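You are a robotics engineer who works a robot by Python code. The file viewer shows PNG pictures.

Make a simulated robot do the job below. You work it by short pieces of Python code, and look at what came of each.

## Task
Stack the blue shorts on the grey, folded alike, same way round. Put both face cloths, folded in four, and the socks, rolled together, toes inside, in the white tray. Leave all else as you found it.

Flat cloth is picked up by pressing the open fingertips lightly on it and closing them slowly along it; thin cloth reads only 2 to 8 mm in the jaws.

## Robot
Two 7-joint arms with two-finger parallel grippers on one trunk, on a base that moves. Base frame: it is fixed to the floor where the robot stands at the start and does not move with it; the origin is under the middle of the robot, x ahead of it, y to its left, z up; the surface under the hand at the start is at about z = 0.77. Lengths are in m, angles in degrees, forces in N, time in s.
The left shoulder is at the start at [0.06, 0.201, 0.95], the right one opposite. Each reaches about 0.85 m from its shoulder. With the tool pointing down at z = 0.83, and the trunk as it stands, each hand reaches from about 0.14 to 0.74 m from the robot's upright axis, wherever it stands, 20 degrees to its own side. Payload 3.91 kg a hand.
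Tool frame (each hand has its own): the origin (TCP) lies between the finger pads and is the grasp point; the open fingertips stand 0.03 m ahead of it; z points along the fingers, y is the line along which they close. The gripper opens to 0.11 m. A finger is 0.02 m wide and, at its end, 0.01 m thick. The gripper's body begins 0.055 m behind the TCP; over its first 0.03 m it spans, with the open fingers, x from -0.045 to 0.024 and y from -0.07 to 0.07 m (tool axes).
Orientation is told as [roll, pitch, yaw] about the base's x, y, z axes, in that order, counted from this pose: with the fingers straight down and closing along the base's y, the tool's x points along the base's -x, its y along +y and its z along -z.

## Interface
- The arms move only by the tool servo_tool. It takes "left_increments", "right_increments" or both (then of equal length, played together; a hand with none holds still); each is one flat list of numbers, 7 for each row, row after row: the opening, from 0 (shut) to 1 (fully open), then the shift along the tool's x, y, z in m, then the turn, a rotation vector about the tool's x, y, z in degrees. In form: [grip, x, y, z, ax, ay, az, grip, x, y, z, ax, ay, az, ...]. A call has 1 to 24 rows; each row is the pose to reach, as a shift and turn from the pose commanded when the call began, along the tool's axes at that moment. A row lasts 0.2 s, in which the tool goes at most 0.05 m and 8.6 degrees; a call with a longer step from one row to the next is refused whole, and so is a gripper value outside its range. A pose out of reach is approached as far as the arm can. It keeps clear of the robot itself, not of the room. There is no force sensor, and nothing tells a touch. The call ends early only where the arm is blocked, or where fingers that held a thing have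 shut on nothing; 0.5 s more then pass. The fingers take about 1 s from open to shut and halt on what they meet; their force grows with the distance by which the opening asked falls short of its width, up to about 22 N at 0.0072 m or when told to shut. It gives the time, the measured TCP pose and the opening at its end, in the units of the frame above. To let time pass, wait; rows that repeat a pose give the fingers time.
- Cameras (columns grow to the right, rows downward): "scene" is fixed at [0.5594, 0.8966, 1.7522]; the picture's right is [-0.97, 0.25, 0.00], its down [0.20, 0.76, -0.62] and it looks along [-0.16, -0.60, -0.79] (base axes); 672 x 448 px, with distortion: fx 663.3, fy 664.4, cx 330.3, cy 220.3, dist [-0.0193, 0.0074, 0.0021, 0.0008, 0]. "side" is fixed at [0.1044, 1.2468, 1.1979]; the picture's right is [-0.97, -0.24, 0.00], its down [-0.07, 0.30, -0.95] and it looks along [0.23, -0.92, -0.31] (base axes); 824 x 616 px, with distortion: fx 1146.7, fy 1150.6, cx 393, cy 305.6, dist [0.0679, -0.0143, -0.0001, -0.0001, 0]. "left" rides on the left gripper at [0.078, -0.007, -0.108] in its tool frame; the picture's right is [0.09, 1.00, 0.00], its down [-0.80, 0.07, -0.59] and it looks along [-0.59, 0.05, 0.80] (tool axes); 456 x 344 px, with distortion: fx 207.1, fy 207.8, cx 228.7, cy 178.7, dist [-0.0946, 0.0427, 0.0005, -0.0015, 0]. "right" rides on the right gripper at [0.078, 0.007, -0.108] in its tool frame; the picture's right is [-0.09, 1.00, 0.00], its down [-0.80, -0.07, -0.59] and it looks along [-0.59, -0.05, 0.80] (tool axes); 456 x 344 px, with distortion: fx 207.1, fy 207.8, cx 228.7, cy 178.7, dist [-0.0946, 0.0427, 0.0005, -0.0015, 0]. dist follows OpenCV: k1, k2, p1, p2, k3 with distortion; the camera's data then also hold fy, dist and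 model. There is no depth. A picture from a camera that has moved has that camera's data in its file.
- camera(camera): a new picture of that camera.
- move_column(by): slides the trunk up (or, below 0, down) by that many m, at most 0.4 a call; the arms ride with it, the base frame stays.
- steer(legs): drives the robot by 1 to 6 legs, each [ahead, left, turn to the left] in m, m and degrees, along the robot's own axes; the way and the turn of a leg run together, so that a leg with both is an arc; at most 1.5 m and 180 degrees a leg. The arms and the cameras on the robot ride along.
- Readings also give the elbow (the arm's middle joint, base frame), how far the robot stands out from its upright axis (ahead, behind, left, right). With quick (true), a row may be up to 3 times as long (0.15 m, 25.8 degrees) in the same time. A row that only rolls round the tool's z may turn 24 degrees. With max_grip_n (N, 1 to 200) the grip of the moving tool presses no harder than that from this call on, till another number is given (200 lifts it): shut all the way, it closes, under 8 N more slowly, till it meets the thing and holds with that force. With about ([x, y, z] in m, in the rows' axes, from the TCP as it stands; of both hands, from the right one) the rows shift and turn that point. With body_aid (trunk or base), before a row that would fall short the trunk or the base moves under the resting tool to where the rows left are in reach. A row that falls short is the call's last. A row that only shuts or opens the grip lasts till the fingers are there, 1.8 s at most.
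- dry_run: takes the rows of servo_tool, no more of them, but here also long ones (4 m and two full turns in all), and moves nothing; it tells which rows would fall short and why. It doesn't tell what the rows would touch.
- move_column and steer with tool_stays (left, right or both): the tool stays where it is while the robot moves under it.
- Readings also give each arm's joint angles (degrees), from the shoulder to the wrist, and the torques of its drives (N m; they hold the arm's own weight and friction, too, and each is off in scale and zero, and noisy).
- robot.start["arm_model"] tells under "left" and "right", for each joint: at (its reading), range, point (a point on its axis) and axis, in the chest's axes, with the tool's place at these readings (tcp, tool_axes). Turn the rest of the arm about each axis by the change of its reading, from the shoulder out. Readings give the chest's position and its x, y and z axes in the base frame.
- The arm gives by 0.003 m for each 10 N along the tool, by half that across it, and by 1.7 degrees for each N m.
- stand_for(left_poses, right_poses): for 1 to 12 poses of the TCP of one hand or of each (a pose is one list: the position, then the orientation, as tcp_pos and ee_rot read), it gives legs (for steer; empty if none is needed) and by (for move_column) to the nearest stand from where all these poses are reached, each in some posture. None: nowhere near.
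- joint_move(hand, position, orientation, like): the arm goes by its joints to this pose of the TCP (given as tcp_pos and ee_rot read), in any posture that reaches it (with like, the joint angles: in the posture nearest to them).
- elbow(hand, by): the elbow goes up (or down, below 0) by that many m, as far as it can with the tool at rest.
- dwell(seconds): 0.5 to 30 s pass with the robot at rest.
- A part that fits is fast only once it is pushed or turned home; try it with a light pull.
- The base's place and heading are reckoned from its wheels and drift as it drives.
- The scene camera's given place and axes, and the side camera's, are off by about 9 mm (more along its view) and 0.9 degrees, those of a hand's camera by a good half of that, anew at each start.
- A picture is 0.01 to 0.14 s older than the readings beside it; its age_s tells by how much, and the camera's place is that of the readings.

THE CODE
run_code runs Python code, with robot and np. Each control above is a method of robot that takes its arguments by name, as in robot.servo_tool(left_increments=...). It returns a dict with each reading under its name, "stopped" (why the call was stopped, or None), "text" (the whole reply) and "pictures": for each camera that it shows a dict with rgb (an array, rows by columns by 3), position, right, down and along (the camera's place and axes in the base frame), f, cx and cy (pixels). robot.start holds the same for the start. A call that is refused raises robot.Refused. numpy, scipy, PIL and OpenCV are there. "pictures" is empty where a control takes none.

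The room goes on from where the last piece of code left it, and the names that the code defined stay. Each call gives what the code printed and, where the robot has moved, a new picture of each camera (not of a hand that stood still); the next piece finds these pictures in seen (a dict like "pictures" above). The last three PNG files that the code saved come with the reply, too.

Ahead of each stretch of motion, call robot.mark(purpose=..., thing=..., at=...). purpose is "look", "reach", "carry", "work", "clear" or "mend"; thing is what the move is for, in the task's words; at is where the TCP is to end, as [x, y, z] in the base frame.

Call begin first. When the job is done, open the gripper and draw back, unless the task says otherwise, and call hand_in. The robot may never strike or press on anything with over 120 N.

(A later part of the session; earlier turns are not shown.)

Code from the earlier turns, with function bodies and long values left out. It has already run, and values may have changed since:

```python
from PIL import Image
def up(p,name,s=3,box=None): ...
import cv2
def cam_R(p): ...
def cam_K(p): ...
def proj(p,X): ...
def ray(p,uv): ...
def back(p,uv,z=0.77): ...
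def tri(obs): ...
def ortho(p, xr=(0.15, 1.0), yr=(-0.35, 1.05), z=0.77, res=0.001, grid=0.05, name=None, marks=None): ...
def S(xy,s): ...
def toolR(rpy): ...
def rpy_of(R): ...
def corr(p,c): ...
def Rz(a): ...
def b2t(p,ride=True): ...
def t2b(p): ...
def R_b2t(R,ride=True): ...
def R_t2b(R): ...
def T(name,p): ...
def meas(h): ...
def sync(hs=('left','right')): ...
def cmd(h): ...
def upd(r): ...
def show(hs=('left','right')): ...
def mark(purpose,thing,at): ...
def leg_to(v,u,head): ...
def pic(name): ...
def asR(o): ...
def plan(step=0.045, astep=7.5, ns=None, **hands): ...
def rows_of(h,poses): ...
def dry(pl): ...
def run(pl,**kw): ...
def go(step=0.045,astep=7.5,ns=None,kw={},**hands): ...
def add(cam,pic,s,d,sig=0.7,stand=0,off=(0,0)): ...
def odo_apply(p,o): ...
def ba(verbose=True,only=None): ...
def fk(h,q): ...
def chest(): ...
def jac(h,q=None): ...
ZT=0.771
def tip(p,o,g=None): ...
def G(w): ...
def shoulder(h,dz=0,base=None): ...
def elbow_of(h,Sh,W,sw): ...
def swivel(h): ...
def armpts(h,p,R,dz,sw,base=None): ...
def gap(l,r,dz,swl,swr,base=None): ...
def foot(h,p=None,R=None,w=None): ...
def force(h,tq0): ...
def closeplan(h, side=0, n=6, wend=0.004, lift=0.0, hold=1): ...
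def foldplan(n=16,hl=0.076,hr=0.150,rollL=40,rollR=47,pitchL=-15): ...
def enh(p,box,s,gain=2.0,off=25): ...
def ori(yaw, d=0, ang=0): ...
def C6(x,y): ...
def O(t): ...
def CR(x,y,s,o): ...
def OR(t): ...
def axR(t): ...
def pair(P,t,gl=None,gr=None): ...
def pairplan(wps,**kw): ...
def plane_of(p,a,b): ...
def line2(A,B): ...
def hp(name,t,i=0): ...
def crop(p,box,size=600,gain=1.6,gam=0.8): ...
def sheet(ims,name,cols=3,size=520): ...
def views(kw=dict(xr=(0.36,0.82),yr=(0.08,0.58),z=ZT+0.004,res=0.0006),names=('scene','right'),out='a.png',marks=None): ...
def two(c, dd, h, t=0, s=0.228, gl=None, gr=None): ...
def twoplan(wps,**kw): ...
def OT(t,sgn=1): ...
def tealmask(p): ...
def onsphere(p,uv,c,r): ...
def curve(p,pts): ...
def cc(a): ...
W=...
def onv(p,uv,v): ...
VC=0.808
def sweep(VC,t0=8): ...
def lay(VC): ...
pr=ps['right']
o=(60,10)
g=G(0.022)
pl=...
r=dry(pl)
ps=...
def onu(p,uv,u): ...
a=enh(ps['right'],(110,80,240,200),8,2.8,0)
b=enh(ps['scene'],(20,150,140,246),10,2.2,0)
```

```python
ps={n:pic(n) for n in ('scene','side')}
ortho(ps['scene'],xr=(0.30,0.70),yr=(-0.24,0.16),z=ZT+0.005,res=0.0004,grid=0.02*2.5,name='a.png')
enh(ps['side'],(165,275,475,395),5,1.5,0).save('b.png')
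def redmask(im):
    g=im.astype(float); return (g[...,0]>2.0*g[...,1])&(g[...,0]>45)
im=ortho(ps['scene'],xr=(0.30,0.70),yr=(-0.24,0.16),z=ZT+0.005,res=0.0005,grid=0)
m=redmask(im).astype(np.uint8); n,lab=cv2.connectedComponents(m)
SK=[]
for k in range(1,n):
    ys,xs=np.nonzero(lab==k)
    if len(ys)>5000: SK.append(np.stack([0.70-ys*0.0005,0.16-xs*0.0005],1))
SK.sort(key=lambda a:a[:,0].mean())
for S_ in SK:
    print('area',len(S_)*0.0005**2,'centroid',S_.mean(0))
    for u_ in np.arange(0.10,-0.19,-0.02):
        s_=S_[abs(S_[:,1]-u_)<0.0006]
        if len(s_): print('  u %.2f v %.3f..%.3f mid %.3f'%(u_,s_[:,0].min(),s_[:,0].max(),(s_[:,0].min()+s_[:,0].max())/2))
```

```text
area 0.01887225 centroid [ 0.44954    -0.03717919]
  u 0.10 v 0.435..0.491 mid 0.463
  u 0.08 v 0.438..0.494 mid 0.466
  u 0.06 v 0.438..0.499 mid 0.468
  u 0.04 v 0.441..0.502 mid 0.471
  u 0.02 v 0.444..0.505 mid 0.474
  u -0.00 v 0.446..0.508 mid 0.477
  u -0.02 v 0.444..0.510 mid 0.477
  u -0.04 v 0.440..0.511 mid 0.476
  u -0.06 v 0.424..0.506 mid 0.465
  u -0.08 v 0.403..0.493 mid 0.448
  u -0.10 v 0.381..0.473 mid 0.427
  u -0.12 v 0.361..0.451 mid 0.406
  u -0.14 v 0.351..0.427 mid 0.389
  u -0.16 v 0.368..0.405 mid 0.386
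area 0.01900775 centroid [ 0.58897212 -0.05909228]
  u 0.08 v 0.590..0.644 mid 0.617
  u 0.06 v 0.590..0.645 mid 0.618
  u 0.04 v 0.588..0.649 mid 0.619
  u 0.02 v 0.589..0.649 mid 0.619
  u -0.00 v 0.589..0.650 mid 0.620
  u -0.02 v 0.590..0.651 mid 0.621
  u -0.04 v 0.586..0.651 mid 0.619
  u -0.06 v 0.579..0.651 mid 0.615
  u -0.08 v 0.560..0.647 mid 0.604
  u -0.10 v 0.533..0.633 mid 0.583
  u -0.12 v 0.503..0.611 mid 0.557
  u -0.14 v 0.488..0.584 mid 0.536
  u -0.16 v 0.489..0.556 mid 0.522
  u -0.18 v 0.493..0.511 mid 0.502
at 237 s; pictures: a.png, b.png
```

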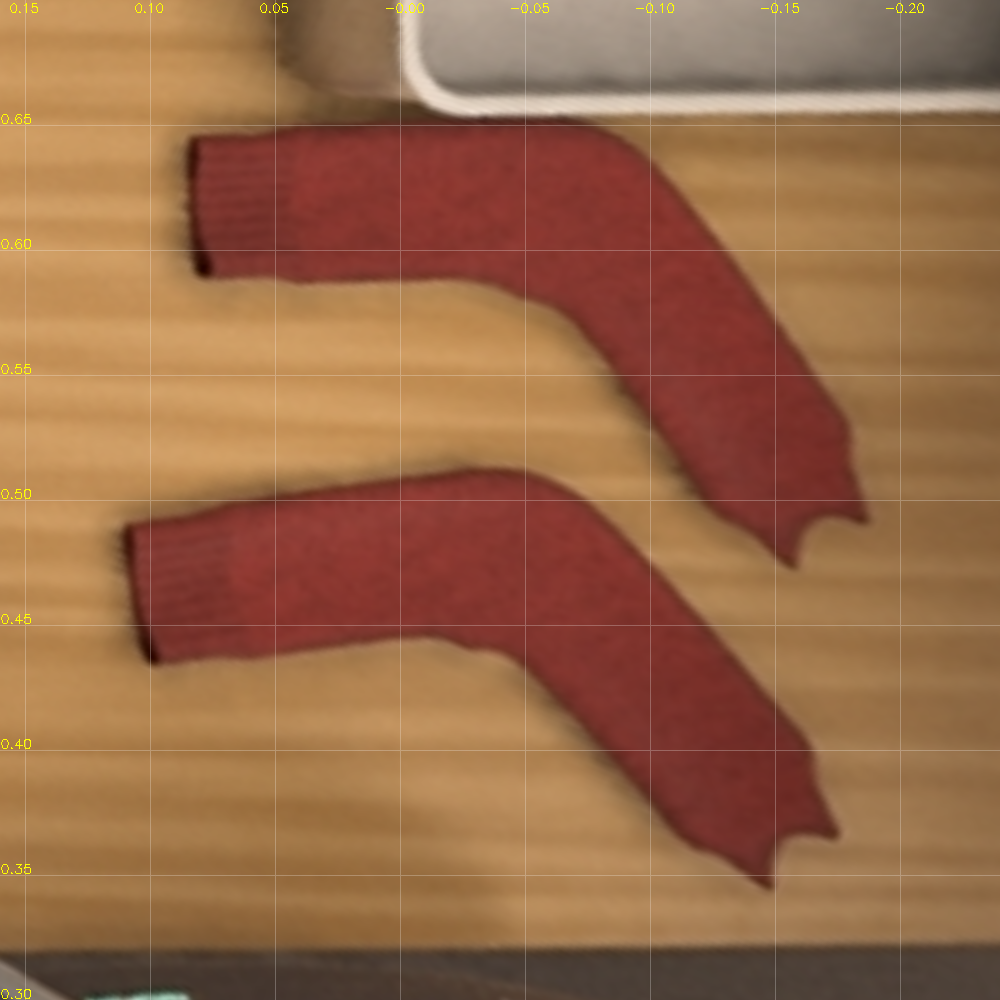

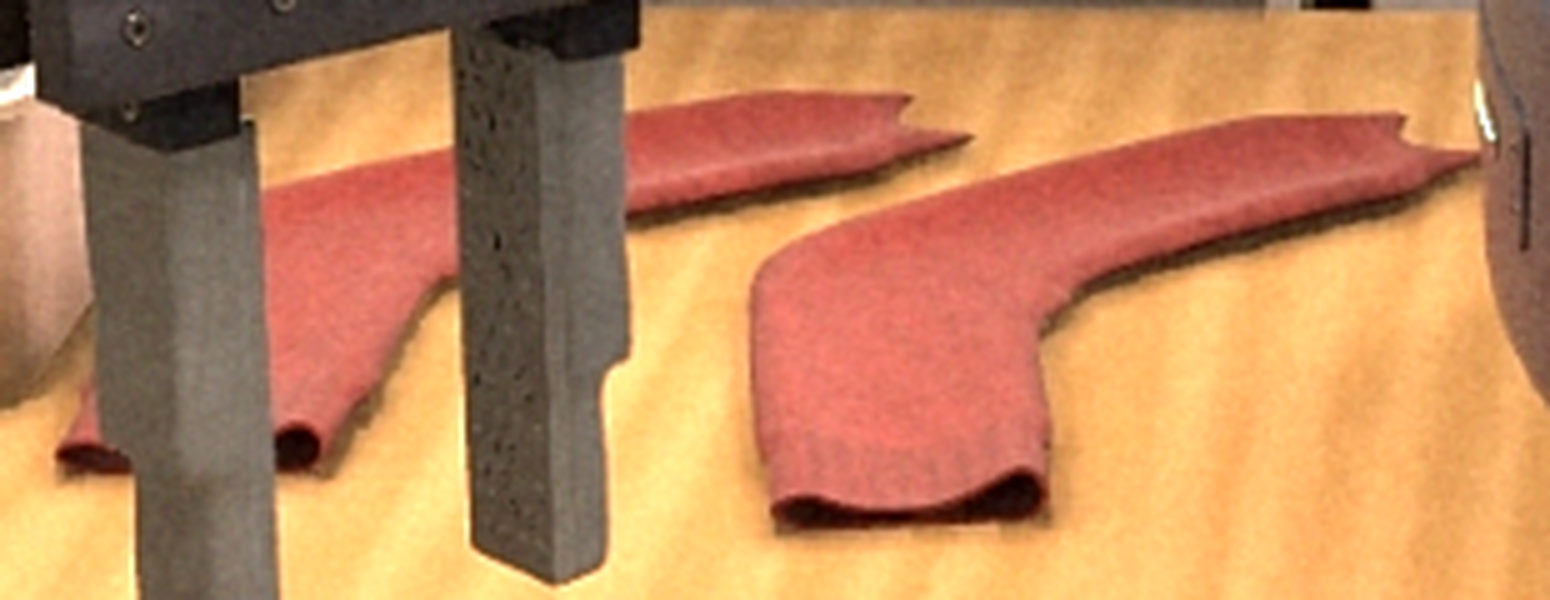

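```python
def dv(a): return np.array([np.cos(np.radians(a)),np.sin(np.radians(a))])
cuffB=np.array([0.6175,0.079]); toeB=np.array([0.492,-0.168]); cuffA=np.array([0.4625,0.102]); toeA=np.array([0.364,-0.156])
pL=cuffB+dv(-88)*0.0155; pRt=toeB+dv(38)*0.012
mark('reach','socks',(pL[0],pL[1],ZT+0.03))
upd(robot.steer(legs=[leg_to(0.06,0.02,0)])); sync(); show()
pl=plan(step=0.045,astep=7.5,left=[tip((0.52,0.22,ZT+0.11),ori(-20),G(0.041)),tip((pL[0],pL[1]+0.004,ZT+0.04),ori(2),G(0.041))],
        right=[tip((0.56,-0.185,ZT+0.12),ori(-25),G(0.042)),tip((pRt[0],pRt[1],ZT+0.04),ori(-52),G(0.048))])
r=dry(pl); print(len(pl['right']),r['text'][:400])
if 'every row' in r['text']:
    run(pl); show()
    ps={n:pic(n) for n in ('left','right')}
    fl=[q[:2] for q in foot('left',np.r_[pL,ZT+0.03],ori(2),0.041)]; fr=[q[:2] for q in foot('right',np.r_[pRt,ZT+0.03],ori(-52),0.048)]
    a=ortho(ps['left'],xr=(0.54,0.70),yr=(-0.02,0.14),z=ZT+0.004,res=0.00025,grid=0.02,marks=fl)
    b=ortho(ps['right'],xr=(0.42,0.58),yr=(-0.23,-0.07),z=ZT+0.004,res=0.00025,grid=0.02,marks=fr)
    Image.fromarray(np.hstack([a[:640],b[:640]])).save('a.png')
```

```text
left p [0.3863 0.3994 0.9418] rpy [  0.1  -0.1 -45.1] w 0.0412 err mm [0. 0. 0.] q [-30.1, 33.6, -76.9, 120.6, 28.4, 39.6, -105.5] tq [-3.11, -5.58, -1.61, -4.15, 0.16, 0.05, 0.24] elb [0.283 0.226 1.388]
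right p [ 0.6411 -0.2104  0.9702] rpy [0. 0. 8.] w 0.0299 err mm [0. 0. 0.] q [-25.0, 54.0, -45.9, 72.0, 17.5, 63.0, -21.6] tq [-5.53, -14.34, -1.14, -5.46, 0.06, 0.14, -0.04] elb [ 0.369 -0.145  1.317]
t 238.5 stopped None base [0.063 0.019] -0.3 chest z 1.0908 out [0.63, 0.29, 0.46, 0.29]
DRY n=11: every row is in reach
11 every row is in reach
left p [0.6182 0.0679 0.8415] rpy [ 0.  -0.2  2.2] w 0.0412 err mm [0.2 0.4 0.5] q [-46.1, 84.5, -63.8, 74.6, 55.7, 59.4, -12.4] tq [-5.31, -16.64, -4.51, -4.1, 0.08, 0.18, 0.21] elb [0.354 0.    1.205]
right p [ 0.5022 -0.1603  0.8409] rpy [ -0.2   0.  -52. ] w 0.0489 err mm [ 0.7  0.3 -0.1] q [-37.5, 60.5, -48.9, 107.8, 41.3, 32.9, 21.9] tq [-4.59, -11.8, -1.66, -2.57, 0.03, 0.19, -0.02] elb [ 0.354 -0.074  1.309]
t 241.8 stopped None base [0.063 0.019] -0.2 chest z 1.0913 out [0.6, 0.29, 0.3, 0.3]
at 242 s; pictures: scene, right, left, side, a.png
```

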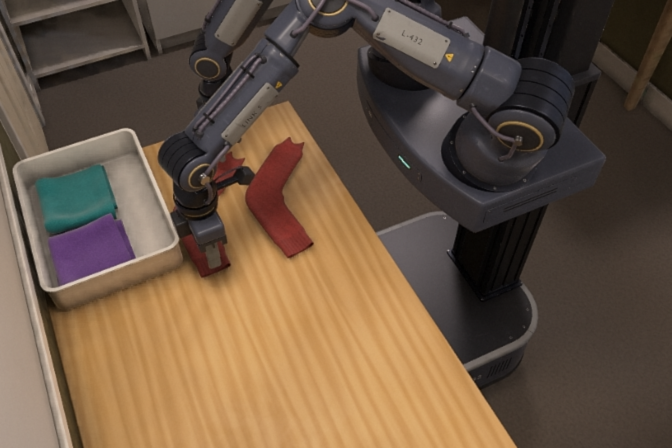

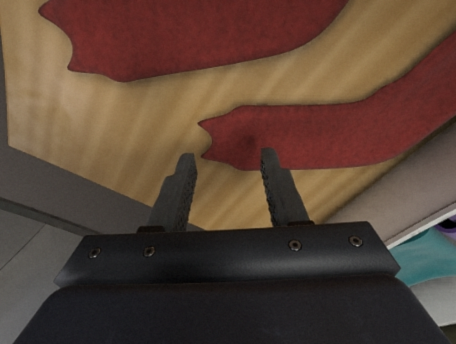

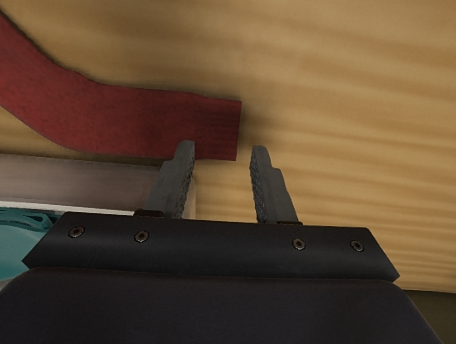

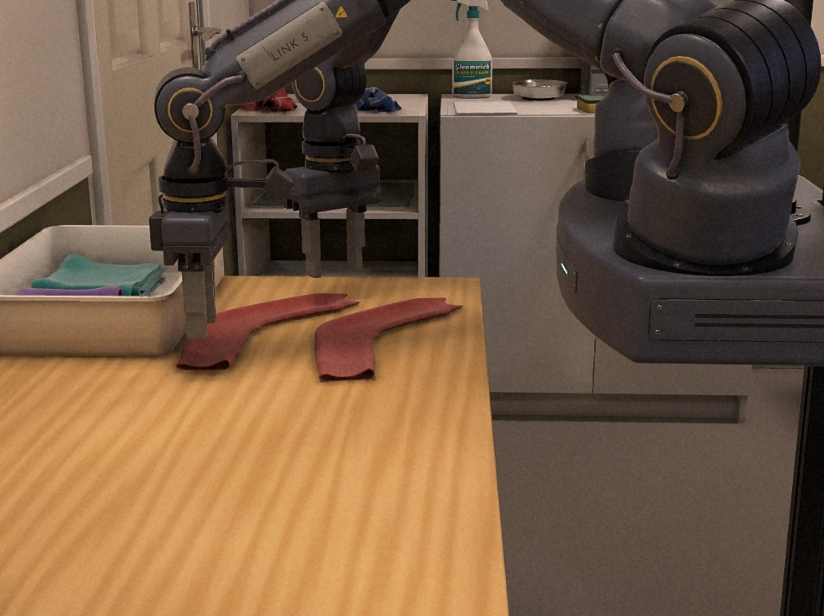

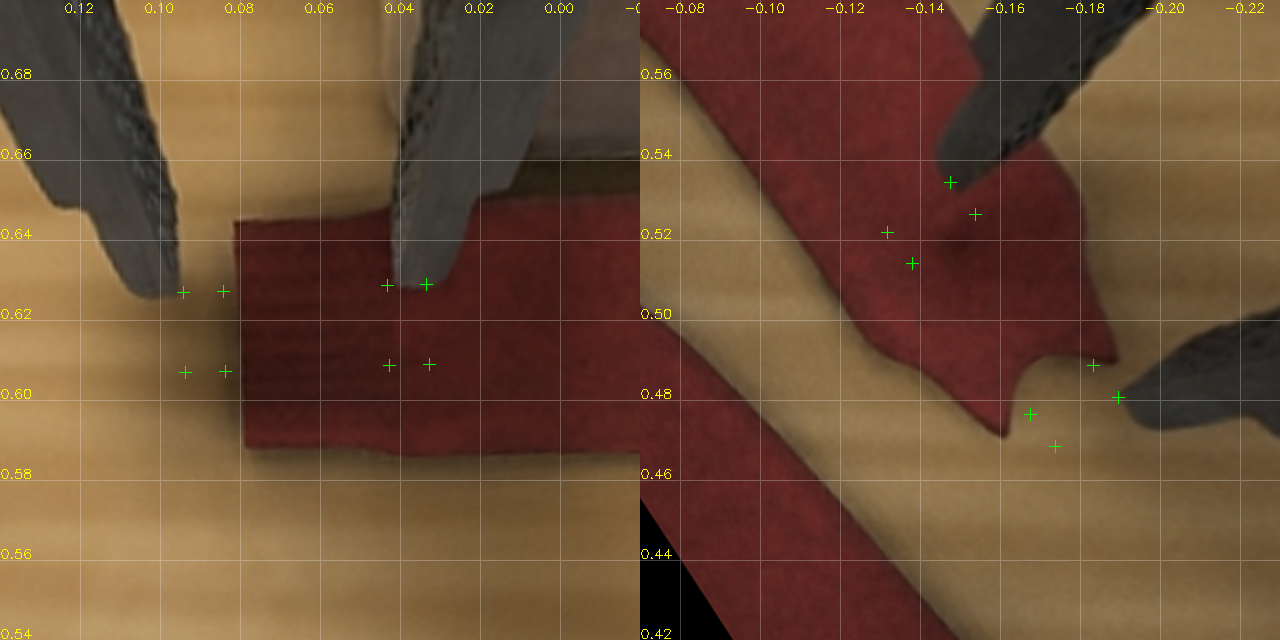

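```python
pRt2=pRt+np.array([-0.001,-0.001]); pL2=pL+np.array([-0.001,0.0005])
mark('reach','socks',(pL2[0],pL2[1],ZT+0.031))
go(step=0.014,left=[tip((pL2[0],pL2[1],ZT+0.0012),ori(2))],right=[tip((pRt2[0],pRt2[1],ZT+0.0012),ori(-52))]); show()
run({'left':closeplan('left',-1,n=6,wend=0.008,hold=2),'right':closeplan('right',1,n=6,wend=0.008,hold=2)},max_grip_n=8); show()
ps={n:pic(n) for n in ('left','right')}
a=enh(ps['left'],(140,90,300,220),5,2.2,0); b=enh(ps['right'],(160,90,320,220),5,2.2,0)
Image.fromarray(np.hstack([np.array(a),np.array(b)])).save('a.png')
```

```text
left p [0.6175 0.0651 0.8027] rpy [-0.  -0.2  2.1] w 0.0413 err mm [0.5 1.1 0.5] q [-44.1, 88.1, -61.3, 73.1, 57.3, 55.9, -12.5] tq [-5.27, -17.16, -4.18, -3.32, 0.03, 0.12, 0.23] elb [3.630e-01 1.000e-03 1.183e+00]
right p [ 0.5016 -0.1605  0.8024] rpy [  0.1   0.  -52. ] w 0.0459 err mm [1.1 1.1 0.2] q [-32.7, 64.5, -44.1, 106.7, 45.0, 27.6, 18.5] tq [-4.04, -12.59, -0.99, -1.34, -0.14, 0.22, -0.07] elb [ 0.378 -0.08   1.285]
t 243.3 stopped None base [0.063 0.019] -0.2 chest z 1.0915 out [0.6, 0.29, 0.3, 0.3]
left p [0.6177 0.0489 0.803 ] rpy [-0.3 -0.1  2.2] w 0.0103 err mm [0.  1.4 0.8] q [-45.0, 88.7, -60.8, 71.6, 56.9, 56.4, -10.1] tq [-5.65, -17.08, -3.73, -3.22, 0.26, 0.05, 0.22] elb [ 0.36  -0.004  1.181]
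right p [ 0.5172 -0.1486  0.8023] rpy [  0.2   0.2 -52. ] w 0.0179 err mm [1.  0.7 0.1] q [-33.7, 66.4, -44.8, 103.1, 44.4, 30.4, 21.5] tq [-4.29, -12.76, -0.94, -1.56, 0.08, 0.13, -0.05] elb [ 0.379 -0.07   1.278]
t 250.2 stopped None base [0.063 0.019] -0.2 chest z 1.0915 out [0.6, 0.29, 0.3, 0.3]
at 250 s; pictures: scene, right, left, side, a.png
```

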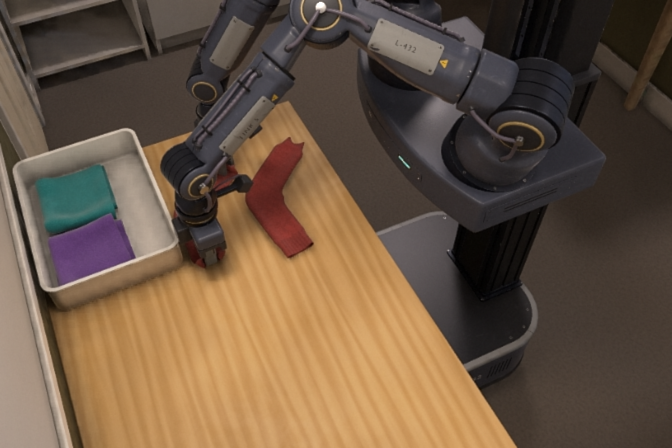

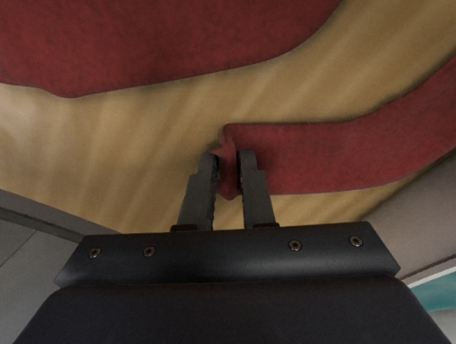

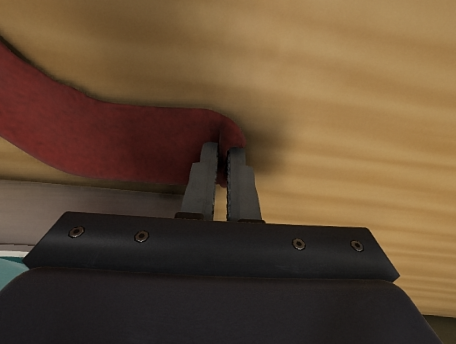

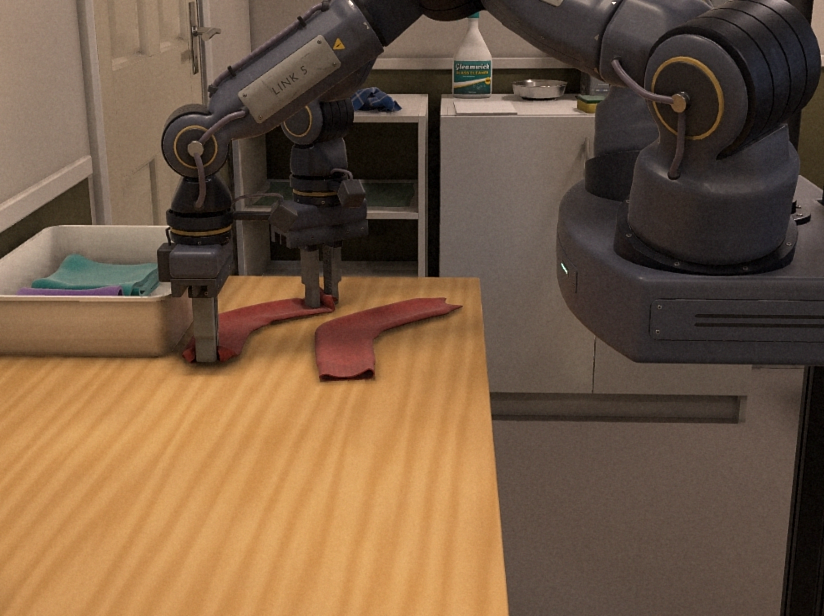

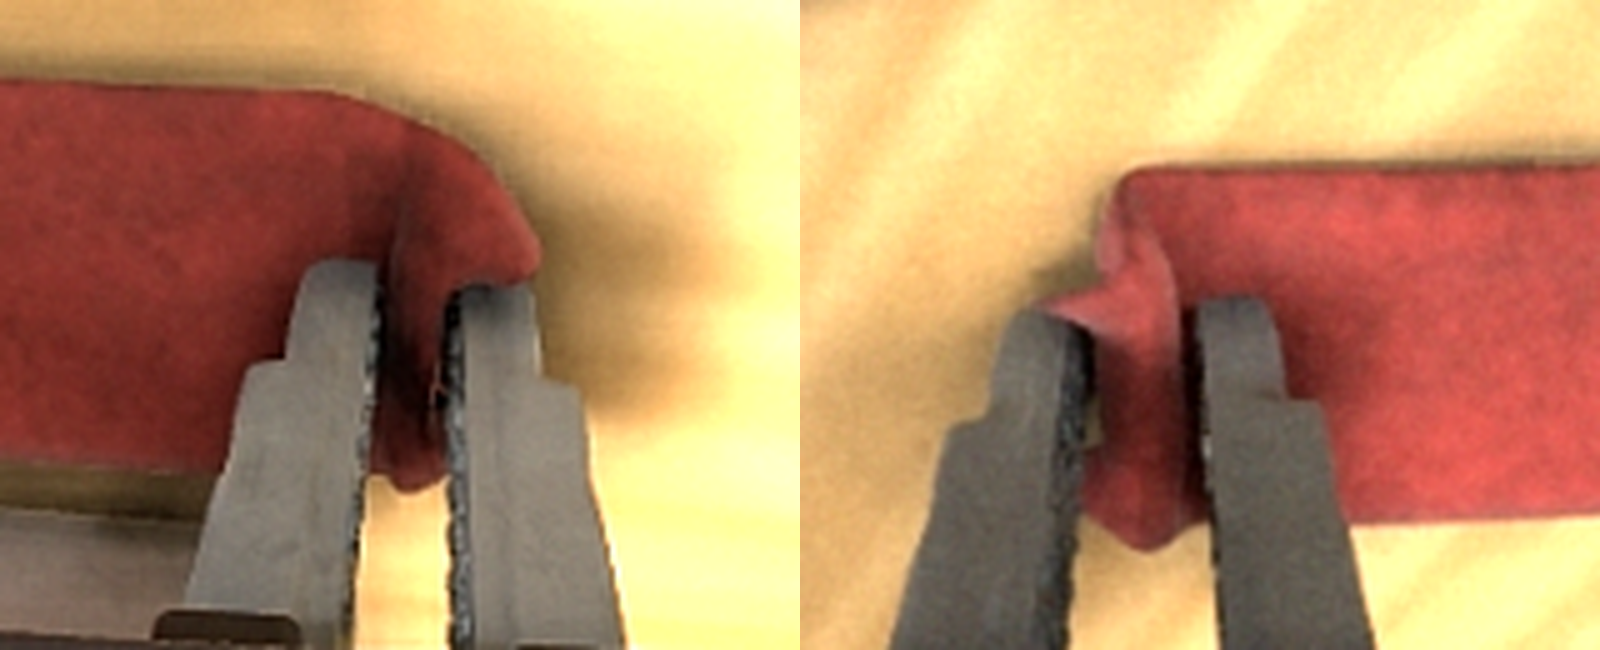

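```python
Rz=lambda a: np.array([[np.cos(np.radians(a)),-np.sin(np.radians(a))],[np.sin(np.radians(a)),np.cos(np.radians(a))]])
tL0=cmd('left')[0][:2].copy(); tR0=cmd('right')[0][:2].copy()
mB=(cuffB+toeB)/2; mA=(cuffA+toeA)/2
def onA(p,a=6.0): return mA+Rz(a)@(p-mB)
tL1=onA(tL0); tR1=onA(tR0); print(tL0,tR0,tL1,tR1)
nI=dv(159)
def both(f,h,off=0,gl=None,gr=None):
    l=tL0+(tL1-tL0)*f-nI*off; r=tR0+(tR1-tR0)*f-nI*off
    return tip((l[0],l[1],ZT+h),ori(2+6*f),gl),tip((r[0],r[1],ZT+h),ori(-52+6*f),gr)
W=[both(0.05,0.025),both(0.35,0.08),both(1,0.08,0.045)]
pl=plan(step=[0.012,0.025,0.025],left=[w[0] for w in W],right=[w[1] for w in W])
r=dry(pl); print(len(pl['right']),r['text'][:400])
if 'every row' in r['text']:
    mark('carry','socks',(tL1[0],tL1[1],ZT+0.04))
    run(pl); show()
    ps={n:pic(n) for n in ('scene','side','left','right')}
    enh(ps['side'],(165,200,475,395),5,1.5,0).save('a.png')
```

```text
Traceback (most recent call last):
  File "code92", line 2, in <module>
    tL0=cmd('left')[0][:2].copy(); tR0=cmd('right')[0][:2].copy()
        ~~~^^^^^^^^
  File "code5", line 21, in cmd
    def cmd(h): return b2t(CMD[h][0]),R_b2t(CMD[h][1])
                       ~~~^^^^^^^^^^^
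  File "code5", line 7, in b2t
    if ride: p=Rz(ODO[2])@p+[ODO[0],ODO[1],0]
               ~~~~~~~~~~^~
ValueError: matmul: Input operand 1 has a mismatch in its core dimension 0, with gufunc signature (n?,k),(k,m?)->(n?,m?) (size 3 is different from 2)
at 250 s; pictures: none, as the robot has not moved
```

```python
def Rz(a): return np.array([[np.cos(a),-np.sin(a),0],[np.sin(a),np.cos(a),0],[0,0,1]])
def rot2(a): return Rz(np.radians(a))[:2,:2]
tL0=cmd('left')[0][:2].copy(); tR0=cmd('right')[0][:2].copy()
mB=(cuffB+toeB)/2; mA=(cuffA+toeA)/2
def onA(p,a=6.0): return mA+rot2(a)@(p-mB)
tL1=onA(tL0); tR1=onA(tR0); print(tL0,tR0,tL1,tR1)
nI=dv(159)
def both(f,h,off=0,gl=None,gr=None):
    l=tL0+(tL1-tL0)*f-nI*off; r=tR0+(tR1-tR0)*f-nI*off
    return tip((l[0],l[1],ZT+h),ori(2+6*f),gl),tip((r[0],r[1],ZT+h),ori(-52+6*f),gr)
W=[both(0.05,0.025),both(0.35,0.08),both(1,0.08,0.045)]
pl=plan(step=[0.012,0.025,0.025],left=[w[0] for w in W],right=[w[1] for w in W])
r=dry(pl); print(len(pl['right']),r['text'][:400])
if 'every row' in r['text']:
    mark('carry','socks',(tL1[0],tL1[1],ZT+0.04))
    run(pl); show()
    ps={n:pic(n) for n in ('scene','side','left','right')}
    enh(ps['side'],(165,200,475,395),5,1.5,0).save('a.png')
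```

```text
[0.61761678 0.04751949] [ 0.51621634 -0.14929883] [0.46615374 0.07108677] [ 0.3858819 -0.1352526]
DRY n=9: left hand would fall short: row 1, 2, 3, 4, 5, 6, 7, 8, 9 (row 1: the arm would meet the other arm; short by 0.003 m and 0.0 degrees; another posture of the arm reaches the last pose; with body_aid the robot looks for a place from which the rows are in reach)
9 left hand would fall short: row 1, 2, 3, 4, 5, 6, 7, 8, 9 (row 1: the arm would meet the other arm; short by 0.003 m and 0.0 degrees; another posture of the arm reaches the last pose; with body_aid the robot looks for a place from which the rows are in reach)
at 250 s; pictures: scene, side
```

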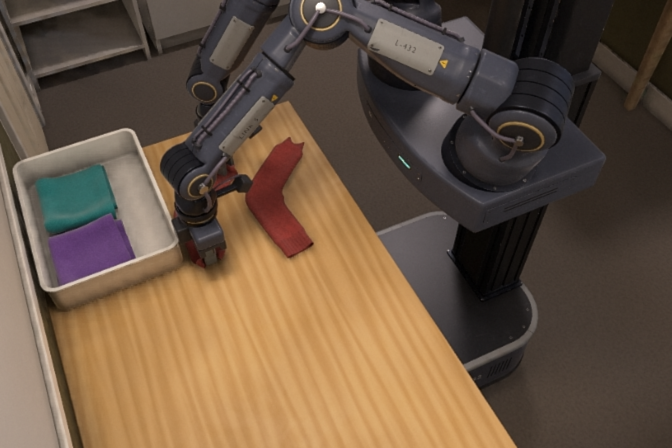

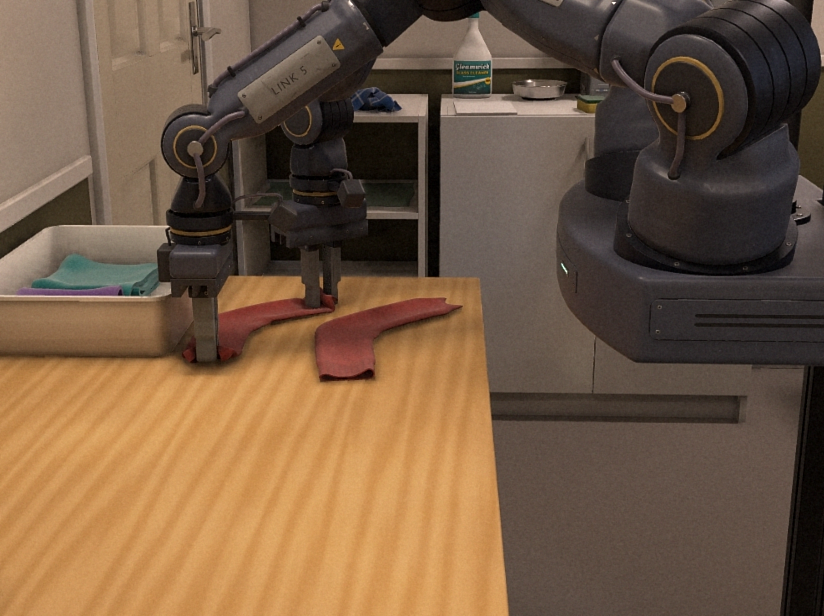

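```python
mark('carry','socks',(tL1[0],tL1[1],ZT+0.04))
r=upd(robot.elbow(hand='left',by=0.14)); print(r['text'][:300]); show()
pl=plan(step=[0.012,0.025,0.025],left=[w[0] for w in W],right=[w[1] for w in W])
r=dry(pl); print(len(pl['right']),r['text'][:400])
```

```text
clock: 251.4
left_tcp_pos: [0.5942, 0.1609, 0.8028]
left_ee_rot: [-0.2, 0.0, 12.7]
left_width: 0.0039
left_joint angles: [-44.3, 87.7, -59.0, 71.4, 54.6, 55.6, -9.1]
left_joint torques: [-4.99, -15.83, -3.59, -3.09, 0.13, 0.16, 0.26]
left_elbow: [0.352, 0.067, 1.185]
left hand out of reach, approach
left p [0.6177 0.0487 0.8028] rpy [-0.2  0.   2.1] w 0.0039 err mm [0.1 1.2 0.6] q [-44.3, 87.7, -59.0, 71.4, 54.6, 55.6, -9.1] tq [-4.99, -15.83, -3.59, -3.09, 0.13, 0.16, 0.26] elb [3.620e-01 1.000e-03 1.185e+00]
right p [ 0.5177 -0.1488  0.8024] rpy [  0.1   0.2 -52.1] w 0.0036 err mm [1.5 0.5 0.2] q [-33.8, 66.5, -44.9, 102.9, 44.3, 30.6, 21.7] tq [-3.78, -13.14, -1.38, -1.91, -0.05, 0.06, -0.07] elb [ 0.379 -0.07   1.277]
t 251.4 stopped None base [0.063 0.019] -0.2 chest z 1.0914 out [0.6, 0.29, 0.3, 0.3]
DRY n=9: left hand would fall short: row 1, 2, 3, 4 (row 1: the arm would meet the other arm; short by 0.003 m and 0.0 degrees; another posture of the arm reaches the last pose; with body_aid the robot looks for a place from which the rows are in reach)
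9 left hand would fall short: row 1, 2, 3, 4 (row 1: the arm would meet the other arm; short by 0.003 m and 0.0 degrees; another posture of the arm reaches the last pose; with body_aid the robot looks for a place from which the rows are in reach)
at 251 s; pictures: scene, right, side
```

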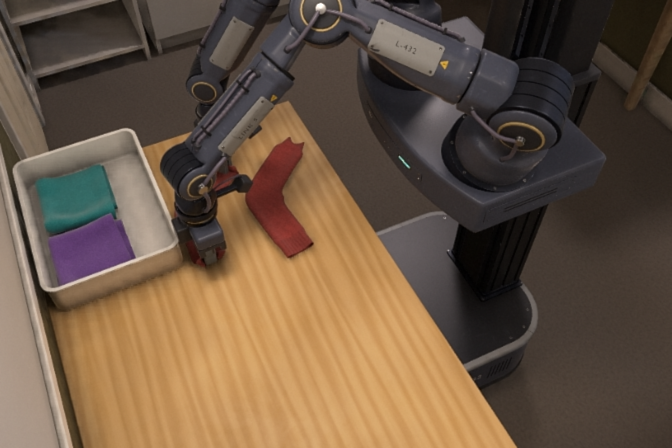

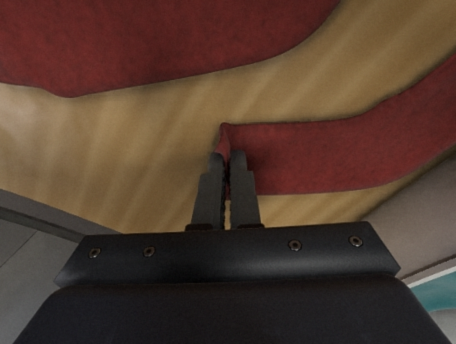

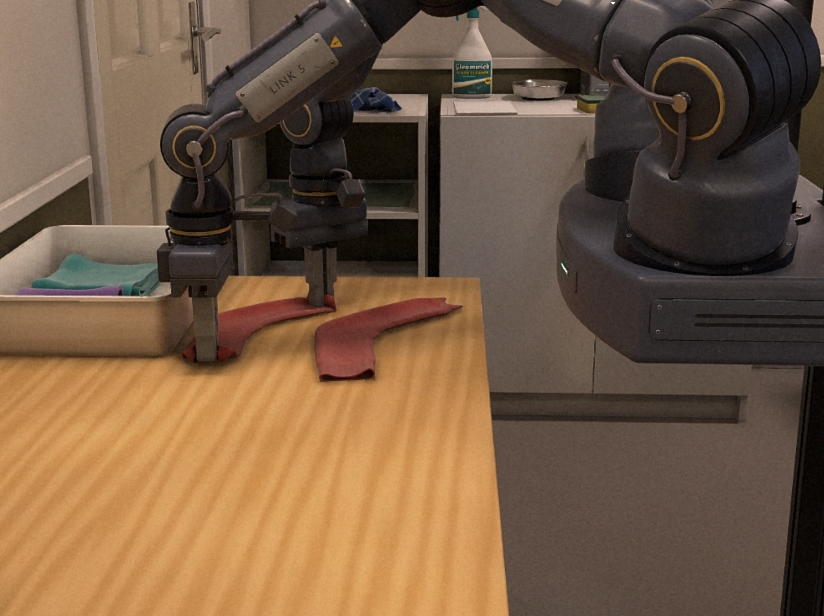

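```python
r=upd(robot.elbow(hand='right',by=0.06)); print([l for l in r['text'].split('\n') if 'reach' in l or 'elbow' in l]); show()
pl=plan(step=[0.012,0.025,0.025],left=[w[0] for w in W],right=[w[1] for w in W])
r=dry(pl); print(len(pl['right']),r['text'][:400])
```

```text
['left_elbow: [0.352, 0.066, 1.185]', 'right_elbow: [0.399, -0.057, 1.292]', 'right hand out of reach, approached as far as the arm can: row 1']
left p [0.6177 0.0486 0.8027] rpy [-0.2  0.   2.1] w 0.0039 err mm [0.1 1.1 0.5] q [-44.4, 87.6, -59.1, 71.5, 54.5, 55.7, -9.1] tq [-5.34, -16.16, -3.76, -2.94, 0.04, 0.25, 0.26] elb [0.362 0.    1.185]
right p [ 0.5168 -0.1489  0.8024] rpy [  0.1   0.3 -52.1] w 0.0042 err mm [0.6 0.4 0.2] q [-24.7, 59.7, -31.5, 103.2, 17.4, 24.7, 42.7] tq [-4.35, -12.88, -0.35, -2.17, 0.06, -0.04, -0.01] elb [ 0.386 -0.13   1.292]
t 252.4 stopped None base [0.063 0.019] -0.2 chest z 1.0899 out [0.6, 0.29, 0.3, 0.3]
DRY n=9: every row is in reach
9 every row is in reach
at 252 s; pictures: scene, side
```

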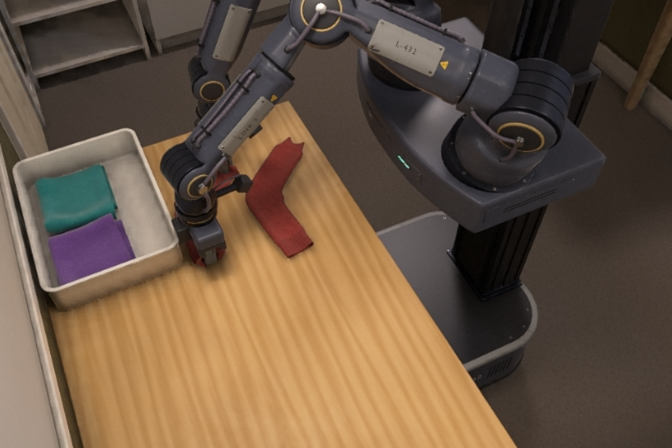

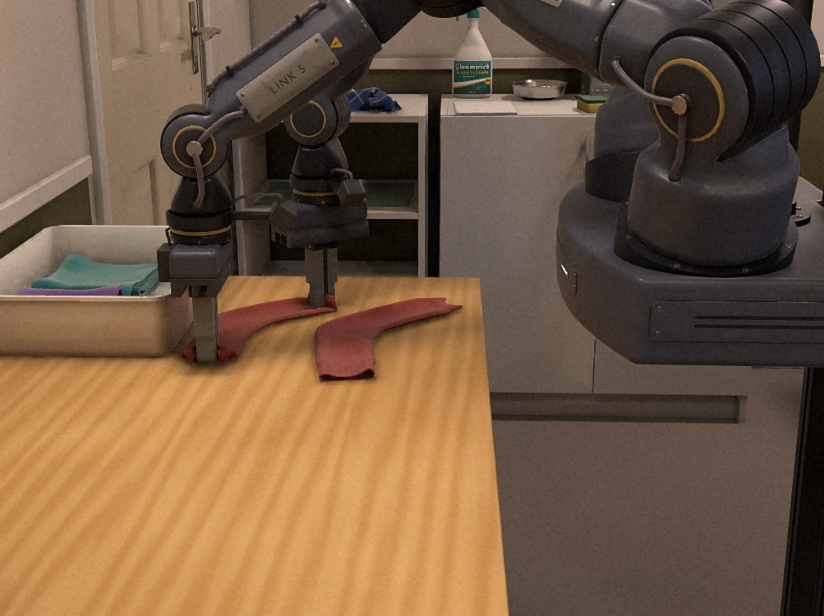

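```python
mark('carry','socks',(tL1[0],tL1[1],ZT+0.04))
run(pl); show()
ps={n:pic(n) for n in ('scene','side','left','right')}
enh(ps['side'],(165,200,475,395),5,1.5,0).save('a.png')
```

```text
left p [0.508  0.0556 0.8817] rpy [0.1 0.  7.9] w 0.0039 err mm [-0.2  0.7  0.7] q [-62.1, 73.2, -61.5, 100.2, 54.2, 51.6, -9.5] tq [-3.66, -12.98, -4.0, -3.76, 0.03, 0.17, 0.26] elb [ 0.273 -0.017  1.281]
right p [ 0.4283 -0.151   0.8803] rpy [  0.2  -0.1 -46.3] w 0.0042 err mm [ 0.4  0.3 -0.7] q [-37.2, 42.5, -38.0, 123.7, 11.8, 23.2, 41.8] tq [-3.15, -8.98, 0.38, -2.92, 0.04, 0.22, -0.03] elb [ 0.302 -0.141  1.373]
t 254.7 stopped None base [0.063 0.019] -0.2 chest z 1.0909 out [0.5, 0.29, 0.3, 0.3]
at 255 s; pictures: scene, right, left, side, a.png
```

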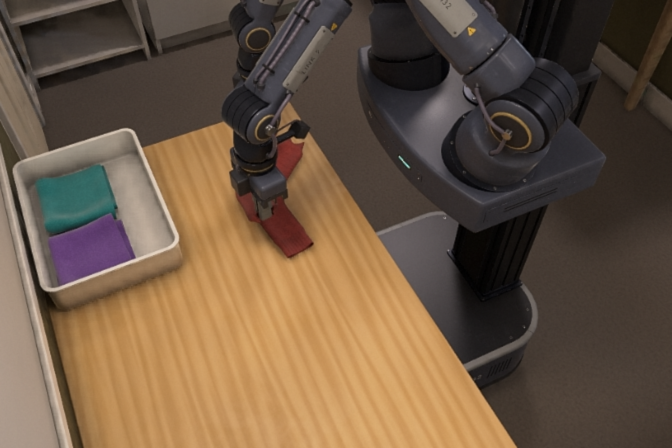

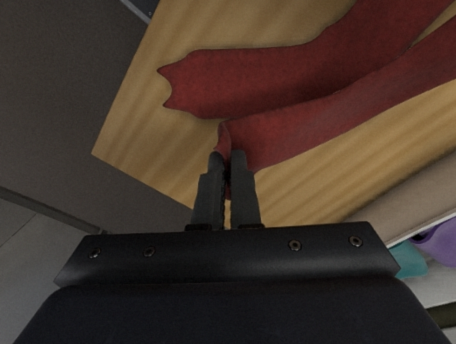

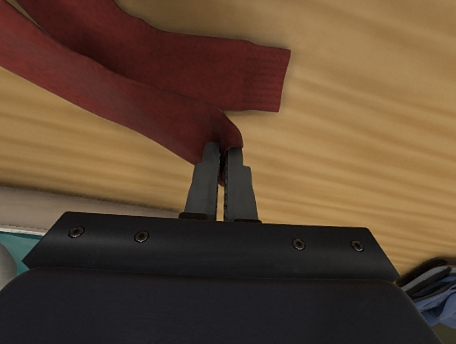

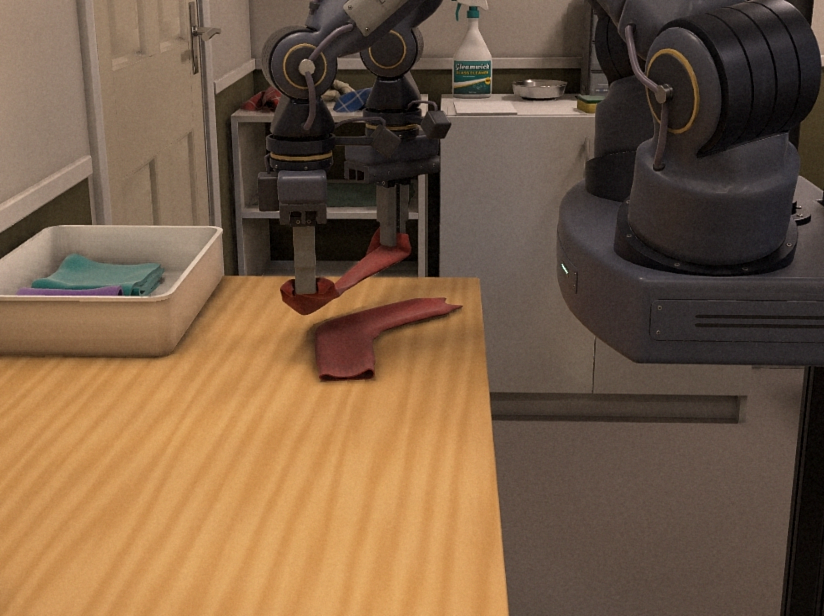

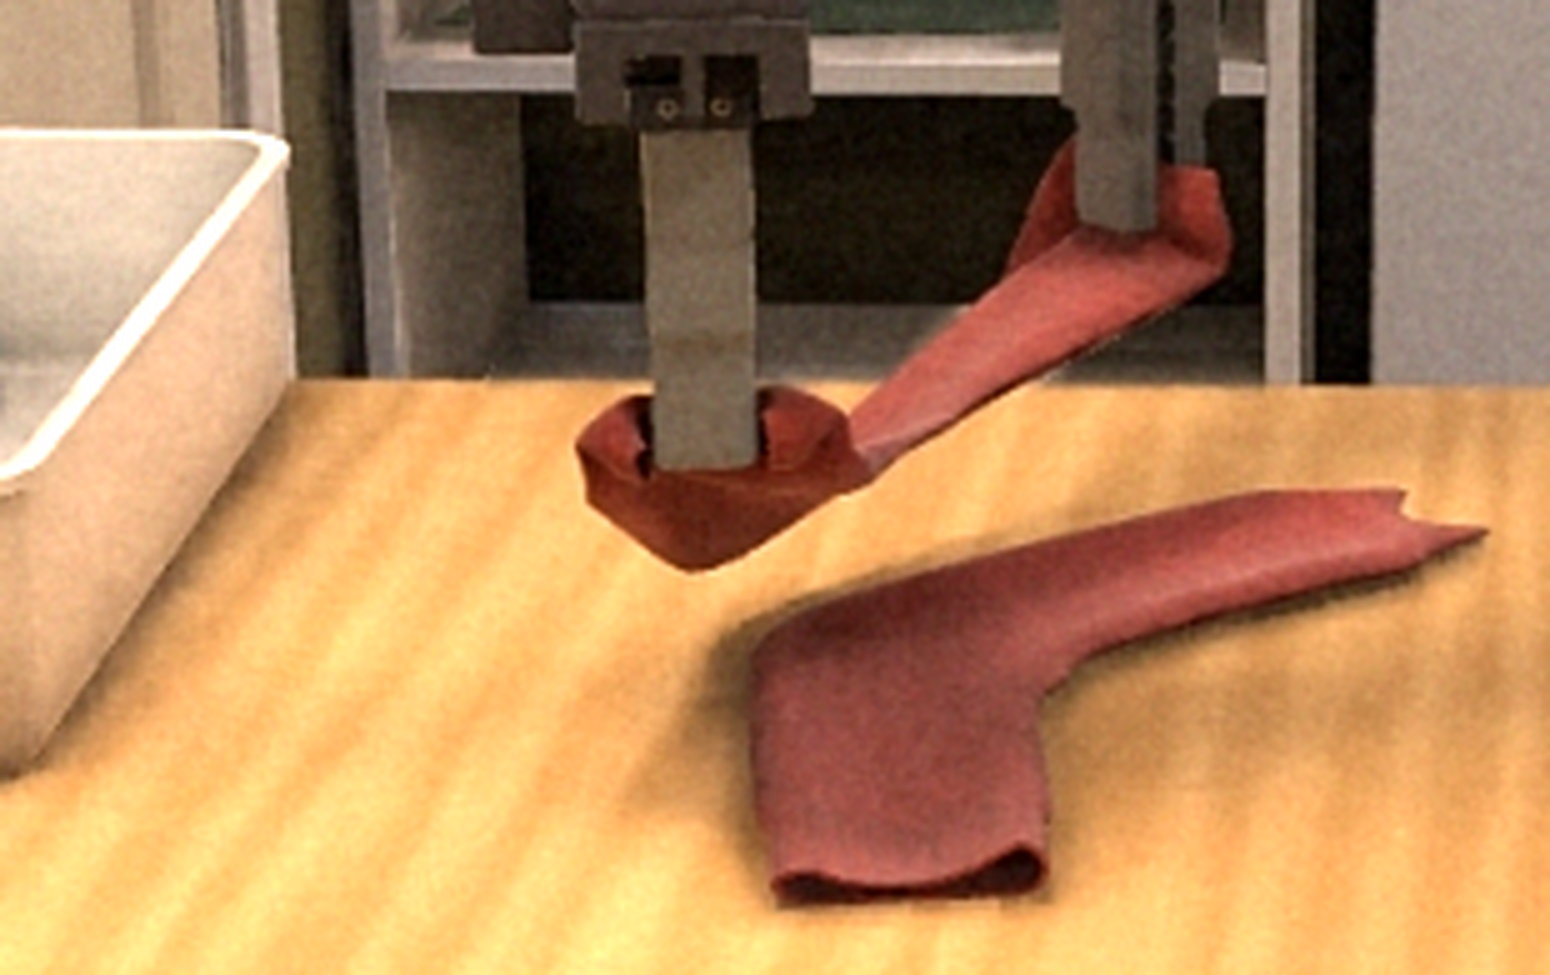

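```python
hl=onu(ps['side'],CR(695,572,5,(165,200)),-0.055); print('heel',hl,'target',onA(np.array([0.648,-0.075])))
sag=ZT+0.08-hl[2]; dvh=hl[0]-onA(np.array([0.648,-0.075]))[0]
off_t=max(0.0,0.045-dvh/0.93); print(sag,dvh,off_t)
W=[both(1,sag+0.008,min(off_t,0.03)),both(1,0.027,min(off_t,0.03)*0.35),both(1,0.009,0.0)]
pl=plan(step=[0.014,0.010,0.008],left=[w[0] for w in W],right=[w[1] for w in W])
r=dry(pl); print(len(pl['right']),r['text'][:400])
if 'every row' in r['text']:
    mark('carry','socks',(tL1[0],tL1[1],ZT+0.04))
    run(pl); show()
    ps=views(dict(xr=(0.32,0.56),yr=(-0.2,0.14),z=ZT+0.008,res=0.0005,grid=0.04),names=('left','right'))
    enh(pic('side'),(280,250,480,395),7,1.6,0).save('b.png')
```

```text
heel [ 0.52835704 -0.055       0.78908955] target [ 0.50917728 -0.04758564]
0.061910453429826706 0.01917975018707674 0.024376612702068024
DRY n=10: every row is in reach
10 every row is in reach
left p [0.4666 0.0722 0.8101] rpy [0.1 0.  7.8] w 0.0039 err mm [0.4 1.2 0.1] q [-58.4, 76.8, -52.6, 108.6, 64.8, 38.4, -20.2] tq [-3.28, -13.81, -3.18, -1.97, 0.21, 0.01, 0.24] elb [ 0.294 -0.019  1.26 ]
right p [ 0.3868 -0.1347  0.8095] rpy [  0.1   0.  -45.8] w 0.0042 err mm [ 0.9  0.5 -0.5] q [-28.8, 53.2, -26.6, 129.3, 16.1, 4.8, 40.9] tq [-3.11, -11.25, 0.81, -0.44, 0.05, 0.16, -0.08] elb [ 0.358 -0.133  1.326]
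t 257.3 stopped None base [0.063 0.019] -0.2 chest z 1.0911 out [0.46, 0.29, 0.3, 0.3]
at 257 s; pictures: scene, right, left, side, a.png, b.png
```

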